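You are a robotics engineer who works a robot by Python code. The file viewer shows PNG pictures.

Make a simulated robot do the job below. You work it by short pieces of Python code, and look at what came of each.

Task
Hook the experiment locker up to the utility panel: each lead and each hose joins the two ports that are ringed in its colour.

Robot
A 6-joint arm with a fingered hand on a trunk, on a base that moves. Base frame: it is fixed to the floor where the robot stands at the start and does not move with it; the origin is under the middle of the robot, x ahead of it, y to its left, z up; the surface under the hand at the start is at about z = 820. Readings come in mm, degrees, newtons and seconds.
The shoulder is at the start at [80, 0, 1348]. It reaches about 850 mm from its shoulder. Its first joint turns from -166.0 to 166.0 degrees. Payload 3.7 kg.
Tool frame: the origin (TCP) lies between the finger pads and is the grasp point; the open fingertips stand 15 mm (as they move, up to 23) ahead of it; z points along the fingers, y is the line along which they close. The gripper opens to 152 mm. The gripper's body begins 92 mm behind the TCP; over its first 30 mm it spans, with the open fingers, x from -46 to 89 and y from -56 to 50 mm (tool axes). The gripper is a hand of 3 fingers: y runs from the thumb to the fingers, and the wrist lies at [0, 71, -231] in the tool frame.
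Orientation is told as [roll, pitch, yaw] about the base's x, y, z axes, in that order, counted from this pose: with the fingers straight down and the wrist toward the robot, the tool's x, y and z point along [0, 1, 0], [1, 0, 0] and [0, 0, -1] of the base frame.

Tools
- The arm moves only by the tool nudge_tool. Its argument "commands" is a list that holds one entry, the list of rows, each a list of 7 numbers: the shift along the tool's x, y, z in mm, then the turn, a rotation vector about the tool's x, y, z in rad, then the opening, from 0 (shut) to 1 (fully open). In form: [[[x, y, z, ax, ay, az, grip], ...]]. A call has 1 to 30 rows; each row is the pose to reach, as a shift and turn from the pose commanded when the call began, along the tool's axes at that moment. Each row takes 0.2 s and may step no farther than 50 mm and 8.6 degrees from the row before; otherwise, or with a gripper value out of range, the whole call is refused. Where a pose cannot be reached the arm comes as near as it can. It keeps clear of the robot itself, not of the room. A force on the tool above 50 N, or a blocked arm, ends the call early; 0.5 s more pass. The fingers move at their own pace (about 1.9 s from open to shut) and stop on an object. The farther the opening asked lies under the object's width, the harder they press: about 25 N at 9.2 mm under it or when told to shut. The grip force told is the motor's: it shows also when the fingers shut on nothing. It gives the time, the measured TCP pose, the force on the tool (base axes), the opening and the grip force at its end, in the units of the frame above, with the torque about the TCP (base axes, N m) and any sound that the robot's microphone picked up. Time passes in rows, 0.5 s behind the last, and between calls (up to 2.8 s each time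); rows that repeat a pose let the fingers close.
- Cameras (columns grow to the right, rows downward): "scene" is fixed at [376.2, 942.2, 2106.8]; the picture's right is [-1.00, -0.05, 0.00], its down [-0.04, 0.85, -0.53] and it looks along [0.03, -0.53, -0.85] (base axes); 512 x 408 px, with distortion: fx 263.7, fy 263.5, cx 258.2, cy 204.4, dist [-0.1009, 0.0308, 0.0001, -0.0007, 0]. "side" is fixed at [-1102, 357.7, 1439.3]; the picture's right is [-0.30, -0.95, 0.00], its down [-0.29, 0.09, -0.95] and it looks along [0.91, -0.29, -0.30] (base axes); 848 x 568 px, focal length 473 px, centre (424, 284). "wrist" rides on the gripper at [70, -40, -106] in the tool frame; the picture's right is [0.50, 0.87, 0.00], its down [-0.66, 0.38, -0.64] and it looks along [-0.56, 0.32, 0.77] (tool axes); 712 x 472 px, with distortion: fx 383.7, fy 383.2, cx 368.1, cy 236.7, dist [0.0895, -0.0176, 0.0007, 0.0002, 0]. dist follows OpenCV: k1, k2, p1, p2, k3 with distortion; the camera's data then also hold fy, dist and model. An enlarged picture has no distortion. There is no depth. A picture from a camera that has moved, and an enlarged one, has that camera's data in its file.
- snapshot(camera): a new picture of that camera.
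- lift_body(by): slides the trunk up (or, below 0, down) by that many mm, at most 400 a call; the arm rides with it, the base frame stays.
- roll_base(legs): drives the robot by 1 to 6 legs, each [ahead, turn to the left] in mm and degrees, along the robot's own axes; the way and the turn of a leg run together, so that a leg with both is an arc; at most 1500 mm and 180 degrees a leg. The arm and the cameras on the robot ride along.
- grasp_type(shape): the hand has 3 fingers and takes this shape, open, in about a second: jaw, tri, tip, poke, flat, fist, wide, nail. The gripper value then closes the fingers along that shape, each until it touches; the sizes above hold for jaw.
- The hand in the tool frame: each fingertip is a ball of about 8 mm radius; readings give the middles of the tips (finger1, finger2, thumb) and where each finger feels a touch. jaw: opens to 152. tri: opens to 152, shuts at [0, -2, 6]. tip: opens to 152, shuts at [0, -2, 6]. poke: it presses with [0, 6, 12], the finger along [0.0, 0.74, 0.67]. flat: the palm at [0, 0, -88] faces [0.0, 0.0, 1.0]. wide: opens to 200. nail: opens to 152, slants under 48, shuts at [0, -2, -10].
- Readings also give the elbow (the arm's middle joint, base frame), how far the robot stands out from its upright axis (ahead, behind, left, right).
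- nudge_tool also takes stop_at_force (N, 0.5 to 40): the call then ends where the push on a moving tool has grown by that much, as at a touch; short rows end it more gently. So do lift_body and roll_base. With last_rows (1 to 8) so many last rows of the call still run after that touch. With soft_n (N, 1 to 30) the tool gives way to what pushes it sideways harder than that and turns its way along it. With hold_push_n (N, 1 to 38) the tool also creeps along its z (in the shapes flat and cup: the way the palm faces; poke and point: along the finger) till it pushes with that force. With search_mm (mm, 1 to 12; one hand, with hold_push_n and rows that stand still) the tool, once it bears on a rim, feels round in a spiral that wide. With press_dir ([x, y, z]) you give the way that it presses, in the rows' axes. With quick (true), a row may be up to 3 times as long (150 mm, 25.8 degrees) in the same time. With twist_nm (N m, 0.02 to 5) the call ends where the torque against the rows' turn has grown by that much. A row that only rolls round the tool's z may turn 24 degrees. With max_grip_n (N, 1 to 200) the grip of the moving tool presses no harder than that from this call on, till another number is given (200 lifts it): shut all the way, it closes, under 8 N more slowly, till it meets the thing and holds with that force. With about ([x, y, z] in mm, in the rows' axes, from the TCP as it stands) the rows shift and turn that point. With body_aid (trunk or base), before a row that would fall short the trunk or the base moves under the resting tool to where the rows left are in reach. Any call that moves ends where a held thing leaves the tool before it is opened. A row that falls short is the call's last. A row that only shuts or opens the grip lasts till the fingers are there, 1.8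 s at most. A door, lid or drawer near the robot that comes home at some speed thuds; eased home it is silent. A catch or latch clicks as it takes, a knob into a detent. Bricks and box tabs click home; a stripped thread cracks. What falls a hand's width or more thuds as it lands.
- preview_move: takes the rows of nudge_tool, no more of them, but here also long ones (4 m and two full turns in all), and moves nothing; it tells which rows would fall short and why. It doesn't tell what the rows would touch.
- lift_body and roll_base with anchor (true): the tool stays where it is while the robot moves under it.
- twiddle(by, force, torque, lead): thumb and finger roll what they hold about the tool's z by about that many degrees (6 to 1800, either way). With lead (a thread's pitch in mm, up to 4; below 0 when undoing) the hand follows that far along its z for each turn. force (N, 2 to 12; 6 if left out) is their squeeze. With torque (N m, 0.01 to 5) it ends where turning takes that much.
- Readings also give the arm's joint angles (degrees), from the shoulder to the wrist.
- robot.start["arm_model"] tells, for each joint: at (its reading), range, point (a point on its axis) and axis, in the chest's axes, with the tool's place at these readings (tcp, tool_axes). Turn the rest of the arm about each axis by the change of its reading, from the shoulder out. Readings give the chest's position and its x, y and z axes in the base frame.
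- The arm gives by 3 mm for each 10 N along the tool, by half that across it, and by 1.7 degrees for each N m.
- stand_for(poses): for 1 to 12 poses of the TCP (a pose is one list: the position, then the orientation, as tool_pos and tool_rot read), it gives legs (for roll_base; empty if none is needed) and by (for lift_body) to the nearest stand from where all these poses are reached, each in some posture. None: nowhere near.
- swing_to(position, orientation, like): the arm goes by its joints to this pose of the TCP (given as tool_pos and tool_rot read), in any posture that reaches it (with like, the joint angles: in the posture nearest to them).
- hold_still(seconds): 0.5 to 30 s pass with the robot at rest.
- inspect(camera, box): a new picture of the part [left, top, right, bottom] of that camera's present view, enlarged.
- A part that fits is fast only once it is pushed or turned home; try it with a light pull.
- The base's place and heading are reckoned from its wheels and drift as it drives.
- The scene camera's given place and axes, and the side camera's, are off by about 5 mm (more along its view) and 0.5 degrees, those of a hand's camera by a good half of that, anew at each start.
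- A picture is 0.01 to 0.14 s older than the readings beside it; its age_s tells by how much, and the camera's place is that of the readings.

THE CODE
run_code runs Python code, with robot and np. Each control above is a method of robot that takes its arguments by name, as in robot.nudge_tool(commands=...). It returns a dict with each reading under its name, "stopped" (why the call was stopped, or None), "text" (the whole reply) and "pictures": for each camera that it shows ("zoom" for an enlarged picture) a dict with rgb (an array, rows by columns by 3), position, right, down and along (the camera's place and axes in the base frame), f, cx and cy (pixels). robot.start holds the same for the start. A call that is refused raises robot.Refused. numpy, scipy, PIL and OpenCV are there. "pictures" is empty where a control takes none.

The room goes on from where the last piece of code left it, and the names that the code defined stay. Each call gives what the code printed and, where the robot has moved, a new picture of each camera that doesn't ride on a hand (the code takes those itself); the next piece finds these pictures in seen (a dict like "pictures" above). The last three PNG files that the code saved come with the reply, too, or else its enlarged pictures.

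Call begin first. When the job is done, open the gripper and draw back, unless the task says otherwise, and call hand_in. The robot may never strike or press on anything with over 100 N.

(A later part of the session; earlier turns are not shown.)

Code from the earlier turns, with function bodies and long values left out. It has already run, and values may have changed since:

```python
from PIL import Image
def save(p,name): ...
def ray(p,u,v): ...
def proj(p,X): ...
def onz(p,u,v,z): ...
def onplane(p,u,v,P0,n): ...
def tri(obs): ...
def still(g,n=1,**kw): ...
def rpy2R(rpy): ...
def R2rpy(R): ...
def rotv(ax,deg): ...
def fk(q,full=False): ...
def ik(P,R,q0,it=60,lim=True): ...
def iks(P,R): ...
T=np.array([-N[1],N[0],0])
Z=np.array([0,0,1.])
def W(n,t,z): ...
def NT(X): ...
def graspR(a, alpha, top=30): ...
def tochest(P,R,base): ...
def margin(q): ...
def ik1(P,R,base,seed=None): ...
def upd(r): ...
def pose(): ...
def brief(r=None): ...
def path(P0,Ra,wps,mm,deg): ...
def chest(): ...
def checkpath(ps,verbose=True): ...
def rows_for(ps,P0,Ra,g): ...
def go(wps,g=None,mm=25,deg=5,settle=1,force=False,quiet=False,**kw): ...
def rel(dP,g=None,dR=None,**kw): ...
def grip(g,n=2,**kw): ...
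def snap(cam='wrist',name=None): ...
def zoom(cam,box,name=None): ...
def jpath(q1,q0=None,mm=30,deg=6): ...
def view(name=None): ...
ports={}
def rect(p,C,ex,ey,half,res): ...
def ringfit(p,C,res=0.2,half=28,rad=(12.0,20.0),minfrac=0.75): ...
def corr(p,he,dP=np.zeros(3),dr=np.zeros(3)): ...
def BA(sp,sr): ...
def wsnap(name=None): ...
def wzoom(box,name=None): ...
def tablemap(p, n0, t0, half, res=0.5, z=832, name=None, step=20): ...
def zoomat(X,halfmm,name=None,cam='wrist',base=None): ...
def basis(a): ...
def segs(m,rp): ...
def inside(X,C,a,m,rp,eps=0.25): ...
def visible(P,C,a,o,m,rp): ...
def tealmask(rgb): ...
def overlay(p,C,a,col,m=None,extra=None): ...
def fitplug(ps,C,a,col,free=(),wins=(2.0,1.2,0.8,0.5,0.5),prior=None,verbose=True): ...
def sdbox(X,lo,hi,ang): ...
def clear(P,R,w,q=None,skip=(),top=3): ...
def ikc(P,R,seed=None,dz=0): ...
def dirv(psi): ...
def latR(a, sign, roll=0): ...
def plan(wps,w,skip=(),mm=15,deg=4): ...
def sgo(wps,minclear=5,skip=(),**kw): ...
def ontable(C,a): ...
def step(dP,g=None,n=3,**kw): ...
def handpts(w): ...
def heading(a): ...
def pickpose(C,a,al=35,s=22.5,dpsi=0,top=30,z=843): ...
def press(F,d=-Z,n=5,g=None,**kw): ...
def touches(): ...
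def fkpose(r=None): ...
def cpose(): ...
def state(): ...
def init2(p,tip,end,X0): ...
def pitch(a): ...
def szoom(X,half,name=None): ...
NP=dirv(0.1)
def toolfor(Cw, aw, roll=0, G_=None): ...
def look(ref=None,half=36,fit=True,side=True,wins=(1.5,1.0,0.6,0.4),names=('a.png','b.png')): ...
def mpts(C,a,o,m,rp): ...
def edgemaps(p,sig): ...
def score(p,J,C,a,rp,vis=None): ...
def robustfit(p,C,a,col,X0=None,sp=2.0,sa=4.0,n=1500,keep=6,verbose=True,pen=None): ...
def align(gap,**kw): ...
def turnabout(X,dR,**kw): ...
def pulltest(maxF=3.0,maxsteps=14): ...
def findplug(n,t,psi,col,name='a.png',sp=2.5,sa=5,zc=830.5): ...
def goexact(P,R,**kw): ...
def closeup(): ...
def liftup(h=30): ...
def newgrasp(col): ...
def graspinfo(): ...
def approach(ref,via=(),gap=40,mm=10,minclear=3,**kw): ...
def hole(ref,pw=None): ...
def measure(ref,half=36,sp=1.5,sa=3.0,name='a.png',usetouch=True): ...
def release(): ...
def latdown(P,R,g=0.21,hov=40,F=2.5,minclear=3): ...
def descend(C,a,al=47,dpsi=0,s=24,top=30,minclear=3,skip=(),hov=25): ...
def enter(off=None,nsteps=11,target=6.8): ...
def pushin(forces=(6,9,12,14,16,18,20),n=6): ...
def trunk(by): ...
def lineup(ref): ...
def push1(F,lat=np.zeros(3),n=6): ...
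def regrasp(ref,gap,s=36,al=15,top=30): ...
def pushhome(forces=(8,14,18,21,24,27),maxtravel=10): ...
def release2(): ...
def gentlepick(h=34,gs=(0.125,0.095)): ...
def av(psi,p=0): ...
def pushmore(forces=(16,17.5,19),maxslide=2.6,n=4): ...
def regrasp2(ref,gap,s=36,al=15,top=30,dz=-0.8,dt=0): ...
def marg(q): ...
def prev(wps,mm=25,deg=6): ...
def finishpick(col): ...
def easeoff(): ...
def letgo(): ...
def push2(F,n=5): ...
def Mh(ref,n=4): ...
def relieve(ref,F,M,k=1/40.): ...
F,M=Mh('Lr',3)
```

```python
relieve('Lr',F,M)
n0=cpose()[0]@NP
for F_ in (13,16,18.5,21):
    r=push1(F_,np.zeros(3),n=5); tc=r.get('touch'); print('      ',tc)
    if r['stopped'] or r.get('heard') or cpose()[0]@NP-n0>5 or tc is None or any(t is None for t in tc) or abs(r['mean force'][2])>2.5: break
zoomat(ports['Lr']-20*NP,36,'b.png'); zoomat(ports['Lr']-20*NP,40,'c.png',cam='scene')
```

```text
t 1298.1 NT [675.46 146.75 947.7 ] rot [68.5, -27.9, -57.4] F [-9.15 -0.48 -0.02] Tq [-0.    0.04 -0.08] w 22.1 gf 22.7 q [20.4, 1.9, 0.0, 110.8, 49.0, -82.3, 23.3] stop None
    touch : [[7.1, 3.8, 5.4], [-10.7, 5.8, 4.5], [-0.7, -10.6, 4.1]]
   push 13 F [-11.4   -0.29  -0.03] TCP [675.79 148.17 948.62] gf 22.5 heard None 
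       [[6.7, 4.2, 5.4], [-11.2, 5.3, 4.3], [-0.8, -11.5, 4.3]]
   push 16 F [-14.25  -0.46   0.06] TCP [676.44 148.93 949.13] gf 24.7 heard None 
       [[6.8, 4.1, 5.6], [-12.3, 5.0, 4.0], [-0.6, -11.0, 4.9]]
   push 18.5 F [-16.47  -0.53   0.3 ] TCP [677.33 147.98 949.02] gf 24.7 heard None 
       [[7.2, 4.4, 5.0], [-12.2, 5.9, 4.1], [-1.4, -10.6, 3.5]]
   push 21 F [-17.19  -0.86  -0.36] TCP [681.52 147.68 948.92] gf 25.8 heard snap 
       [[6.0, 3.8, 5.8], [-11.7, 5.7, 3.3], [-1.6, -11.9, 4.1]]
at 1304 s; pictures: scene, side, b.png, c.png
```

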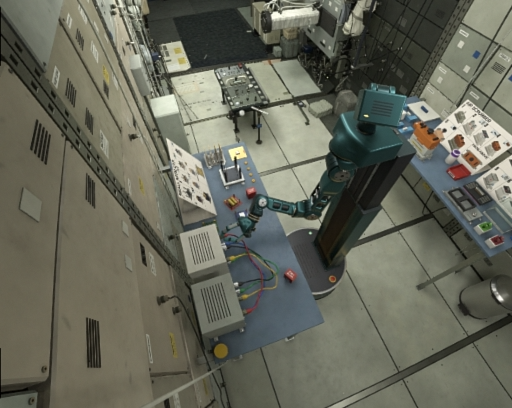

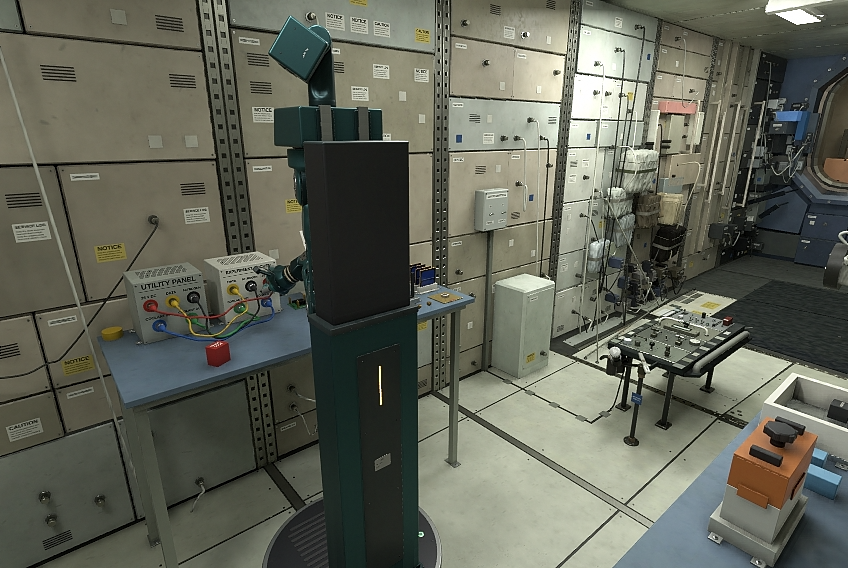

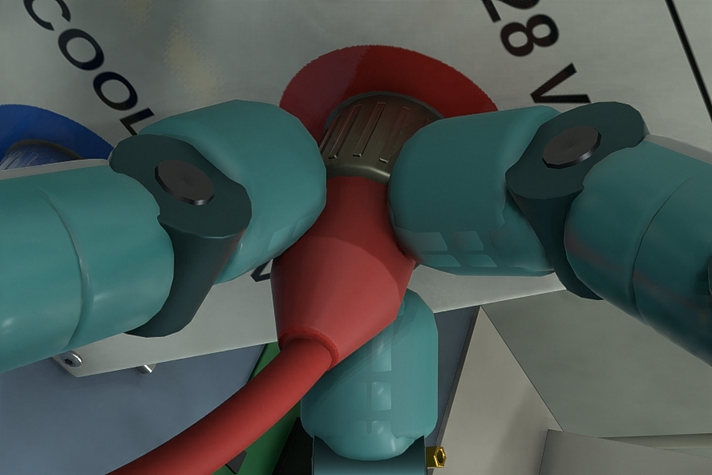

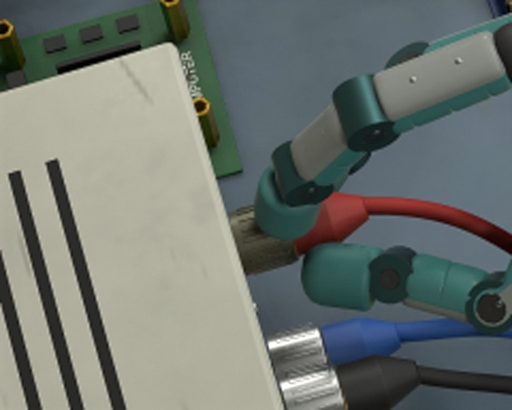

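```python
pulltest(maxF=2.5,maxsteps=12)
r=step(0.5*NP,g=0.15); r=step(-2*NP,g=0.24); brief()
r=rel(-5*NP+20*Z,mm=4,settle=1,stop_at_force=4)
if not r['stopped']:
    r=rel(-25*NP+45*Z,mm=8,settle=1,stop_at_force=4)
zoomat(ports['Lr']-20*NP,45,'c.png',cam='scene'); zoom('side',[130,250,310,370],'b.png')
```

```text
pull: F [-15.07  -1.54  -0.38] n 681.2  
   pull: F [-9.72 -1.43 -0.88] n 681.7  
   pull: F [-5.04 -0.3  -0.38] n 681.5  
   pull: F [-2.97 -0.45  0.83] n 680.8  
   pull: F [ 1.02 -0.74  0.25] n 680.3  
   pull: F [ 1.51 -0.35  0.4 ] n 679.0  
   pull: F [2.62 0.54 0.72] n 679.0  
t 1311.2 NT [676.98 146.25 946.6 ] rot [68.8, -27.9, -57.5] F [-0.15  0.15 -0.16] Tq [ 0.01 -0.   -0.03] w 38.3 gf 0.1 q [20.7, 1.9, 0.0, 110.7, 49.3, -82.4, 22.9] stop None
t 1312.8 NT [673.98 147.35 968.1 ] rot [68.8, -27.9, -57.5] F [-0.26 -0.65  0.6 ] Tq [ 0.01 -0.    0.03] w 38.4 gf 0.2 q [20.9, 2.3, 0.0, 114.8, 49.0, -85.5, 26.2] stop None
t 1315.2 NT [ 646.33  147.52 1012.4 ] rot [68.7, -27.8, -57.4] F [ 0.13  0.06 -1.  ] Tq [ 0.01 -0.01  0.  ] w 38.4 gf 0.1 q [23.0, 1.9, 0.0, 126.1, 50.1, -93.9, 33.3] stop None
at 1315 s; pictures: scene, side, c.png, b.png
```

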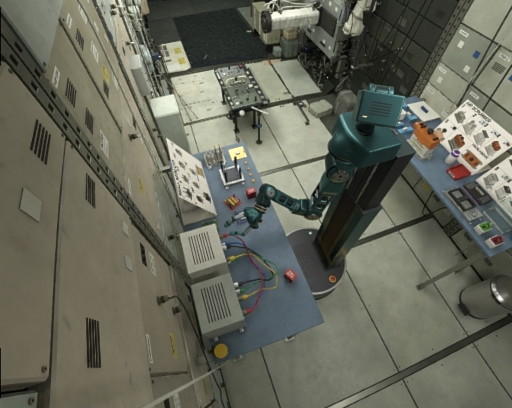

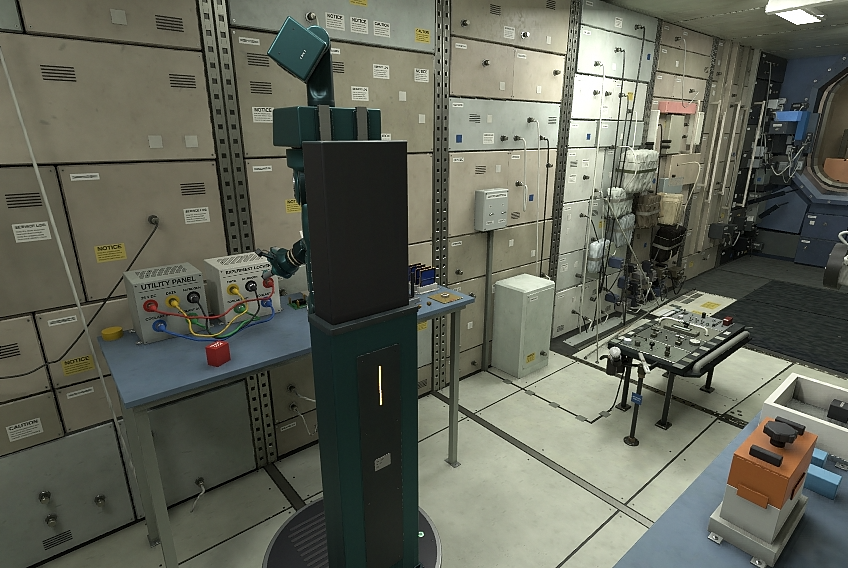

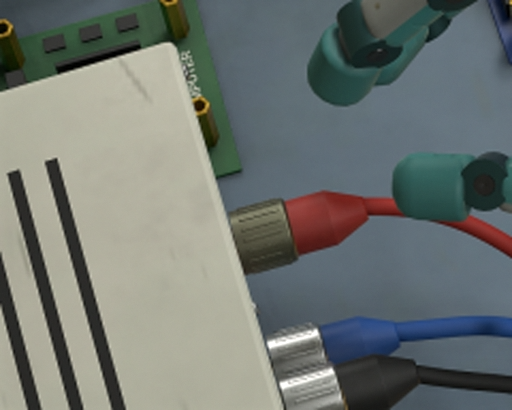

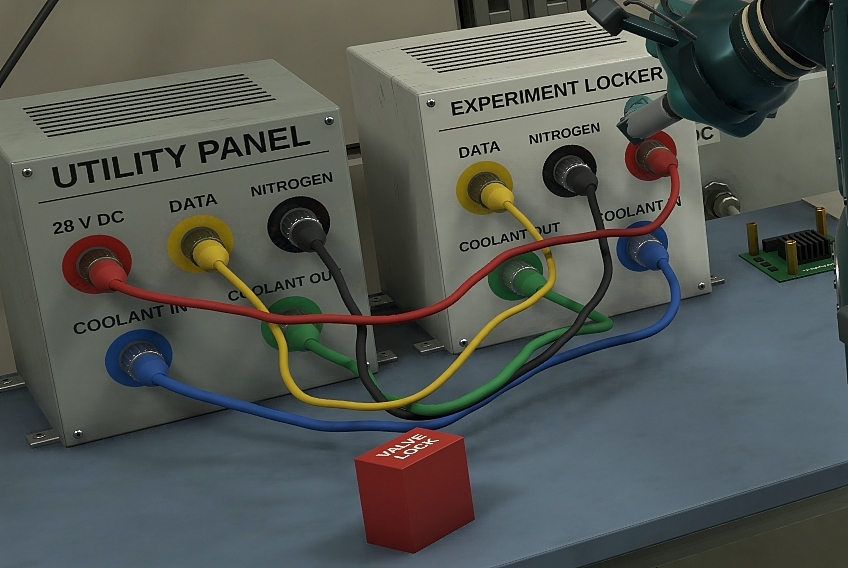

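```python
wps=[(W(600,140,1060),graspR(dirv(-5),25,30))]
r=prev(wps); sgo(wps,mm=12,deg=4,settle=1)
r=upd(robot.lift_body(by=110)); brief()
wps=[(W(530,110,1170),graspR(dirv(-15),28,30))]
r=prev(wps)
if r['text'].startswith('every'): sgo(wps,mm=12,deg=4,settle=1)
grip(1.0,4)
r=upd(robot.hold_still(seconds=3))
zoomat(W(680,440,915),95,'a.png',cam='scene'); zoomat(W(680,205,915),95,'b.png',cam='scene')
s0_=robot.start['pictures']['scene']['rgb']; s1_=snap('scene')['rgb']
box=(170,130,340,370)
im=np.hstack([s0_[box[1]:box[3],box[0]:box[2]],s1_[box[1]:box[3],box[0]:box[2]]])
Image.fromarray(im).resize((im.shape[1]*3,im.shape[0]*3),Image.LANCZOS).save('c.png')
```

```text
3 every row is in reach
fingertips at the last pose, as now bent (base frame): [[520.0, 360.0, 1082.0], [511.0, 333.0, 1046.0], [498.0, 377.0, 1046.0]]
path: rows 5 margin 4.3 err 0.0 end q [  25.    6.    0.  143.   50. -111.   54.]
  clearance [(59.4, 'L', 'f12', 0), (146.8, 'table', 'arm', 4), (147.4, 'radio', 'f20', 0), (150.5, 'poster', 'f21', 0)]
t 1316.9 NT [ 599.3   139.78 1059.1 ] rot [61.7, -27.0, -59.6] F [0.43 0.26 0.2 ] Tq [0.01 0.04 0.02] w 37.8 gf 0.1 q [23.9, 4.6, 0.0, 142.5, 48.8, -109.3, 53.1] stop None
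t 1318.8 NT [ 599.56  139.89 1169.6 ] rot [61.8, -27.1, -59.7] F [-0.8   0.43 -0.5 ] Tq [ 0.01  0.02 -0.01] w 37.8 gf 0.1 q [23.9, 4.7, 0.0, 142.5, 48.9, -109.4, 53.2] stop None
4 would fall short: row 2, 3, 4 (row 2: joint 3 at its end (1 is at the shoulder); short by 13.0 mm and 2.0 degrees; no clear posture reaches the last pose from here; it does with the base -100.0 mm ahead and 0.0 to the left; it does with the tool turned by [10.0, -25.0, 13.0] degrees about the base axes; with body_aid the robot looks for a place from which the rows are in reach)
fingertips at the last pose, as now bent (base frame): [[469.0, 304.0, 1192.0], [453.0, 279.0, 1157.0], [447.0, 324.0, 1157.0]]
t 1321.2 NT [ 600.58  140.01 1171.6 ] rot [61.8, -27.1, -59.7] F [0.08 0.1  0.12] Tq [0.02 0.03 0.02] w 152.0 gf 0.1 q [23.9, 4.8, 0.0, 142.6, 49.0, -109.5, 53.3] stop None
   tips [[72.7, 41.9, 5.7], [-72.6, 41.8, 6.5], [0.0, -85.7, 6.4]]
at 1324 s; pictures: scene, side, a.png, b.png, c.png
```

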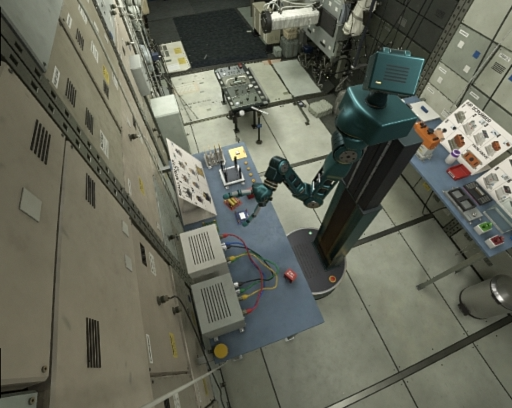

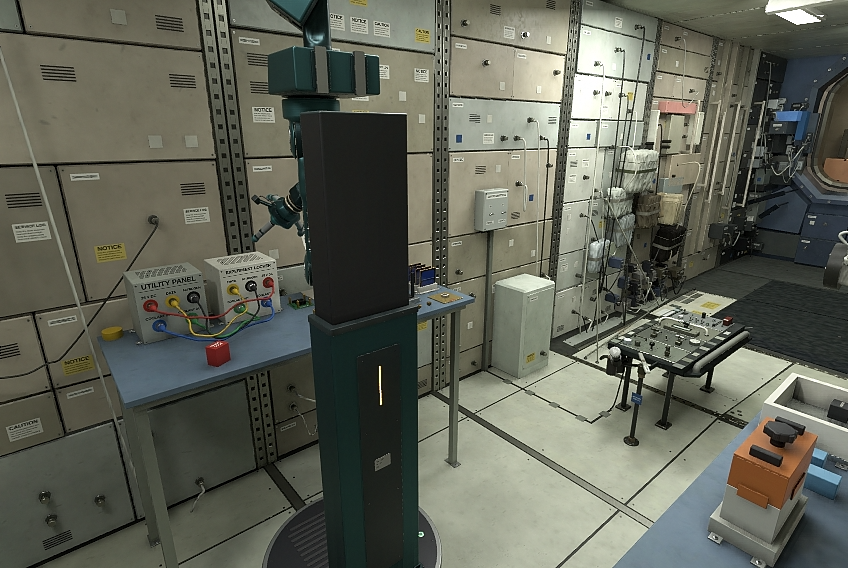

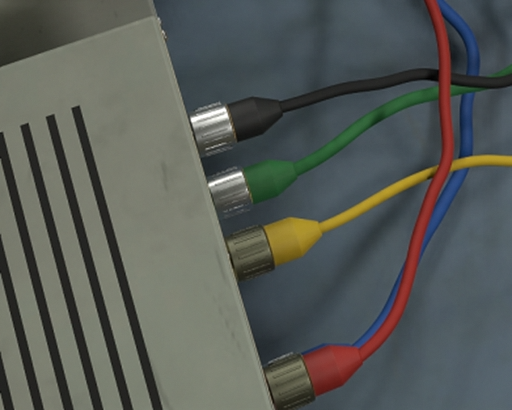

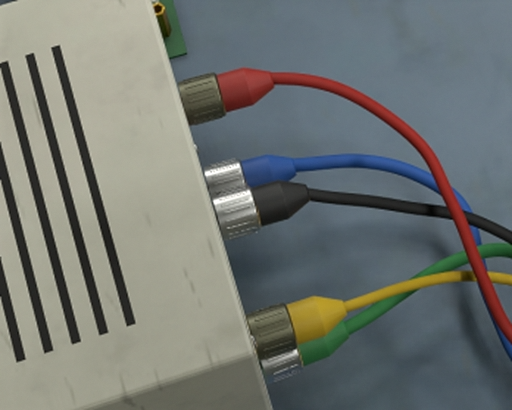

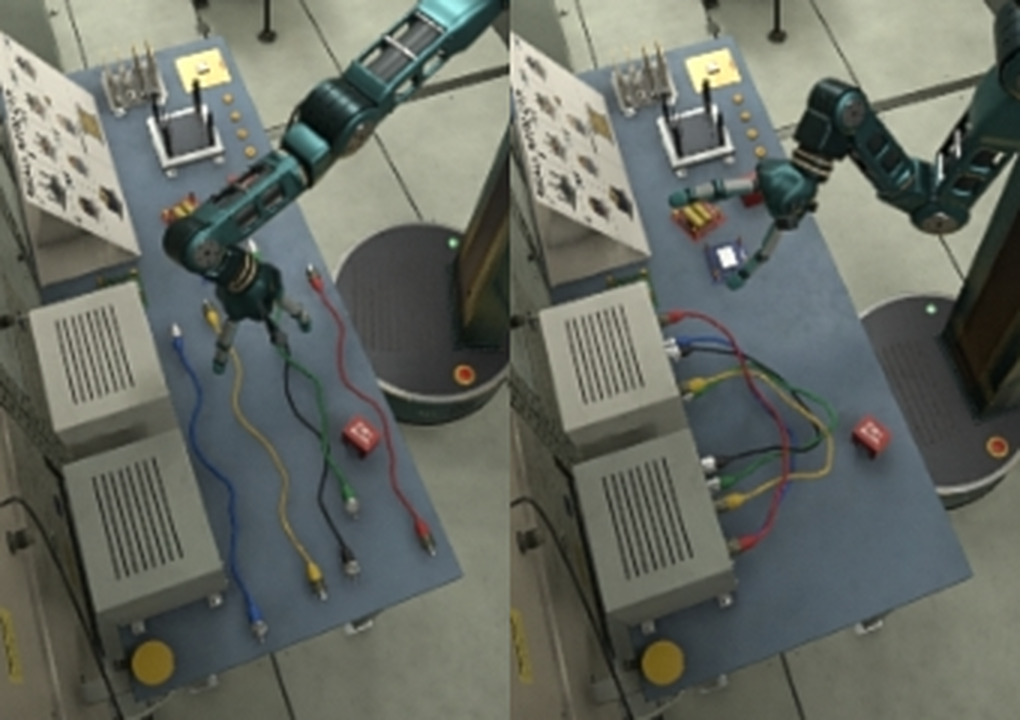

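```python
zoomat(W(690,465,905),75,'a.png',cam='side'); zoomat(W(690,205,905),75,'b.png',cam='side'); zoomat(ports['Ub']-15*NP,30,'c.png',cam='scene'); brief()
```

```text
t 1324.2 NT [ 600.58  140.01 1171.6 ] rot [61.8, -27.1, -59.7] F [ 0.04 -0.19 -0.07] Tq [0.   0.01 0.  ] w 152.0 gf 0.1 q [23.9, 4.8, 0.0, 142.6, 49.0, -109.5, 53.3] stop None
at 1324 s; pictures: a.png, b.png, c.png
```

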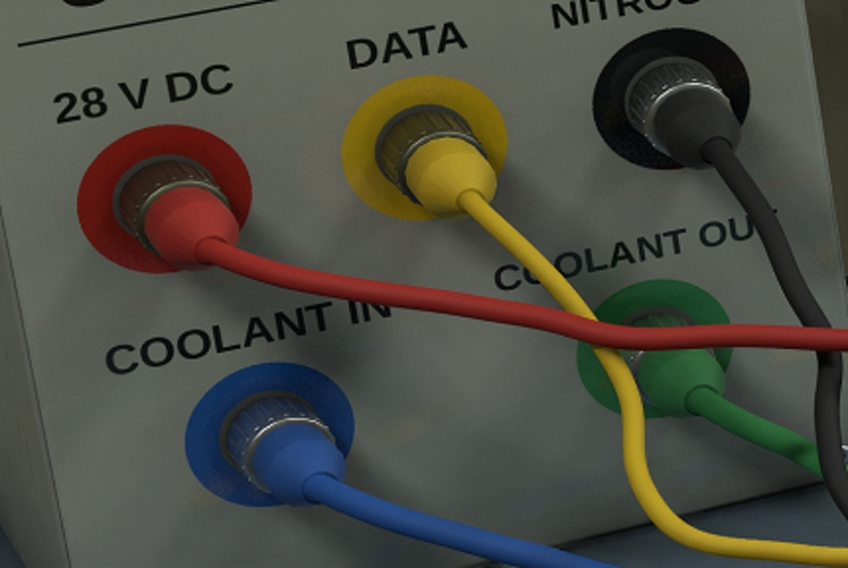

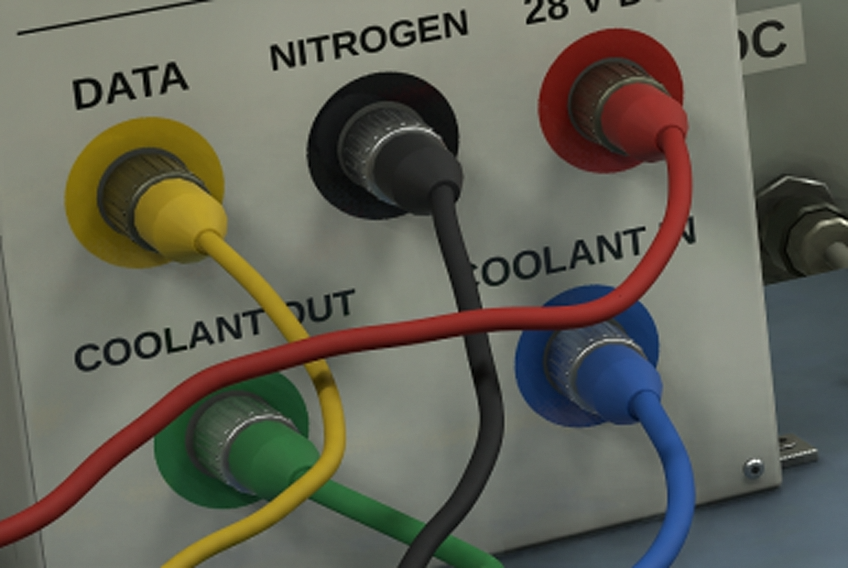

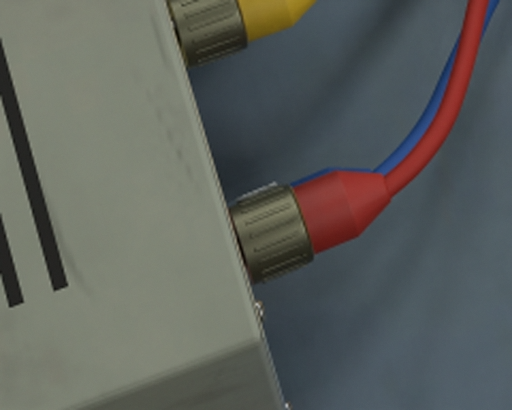

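Request:
hand_in()

```text
Handed in.
```

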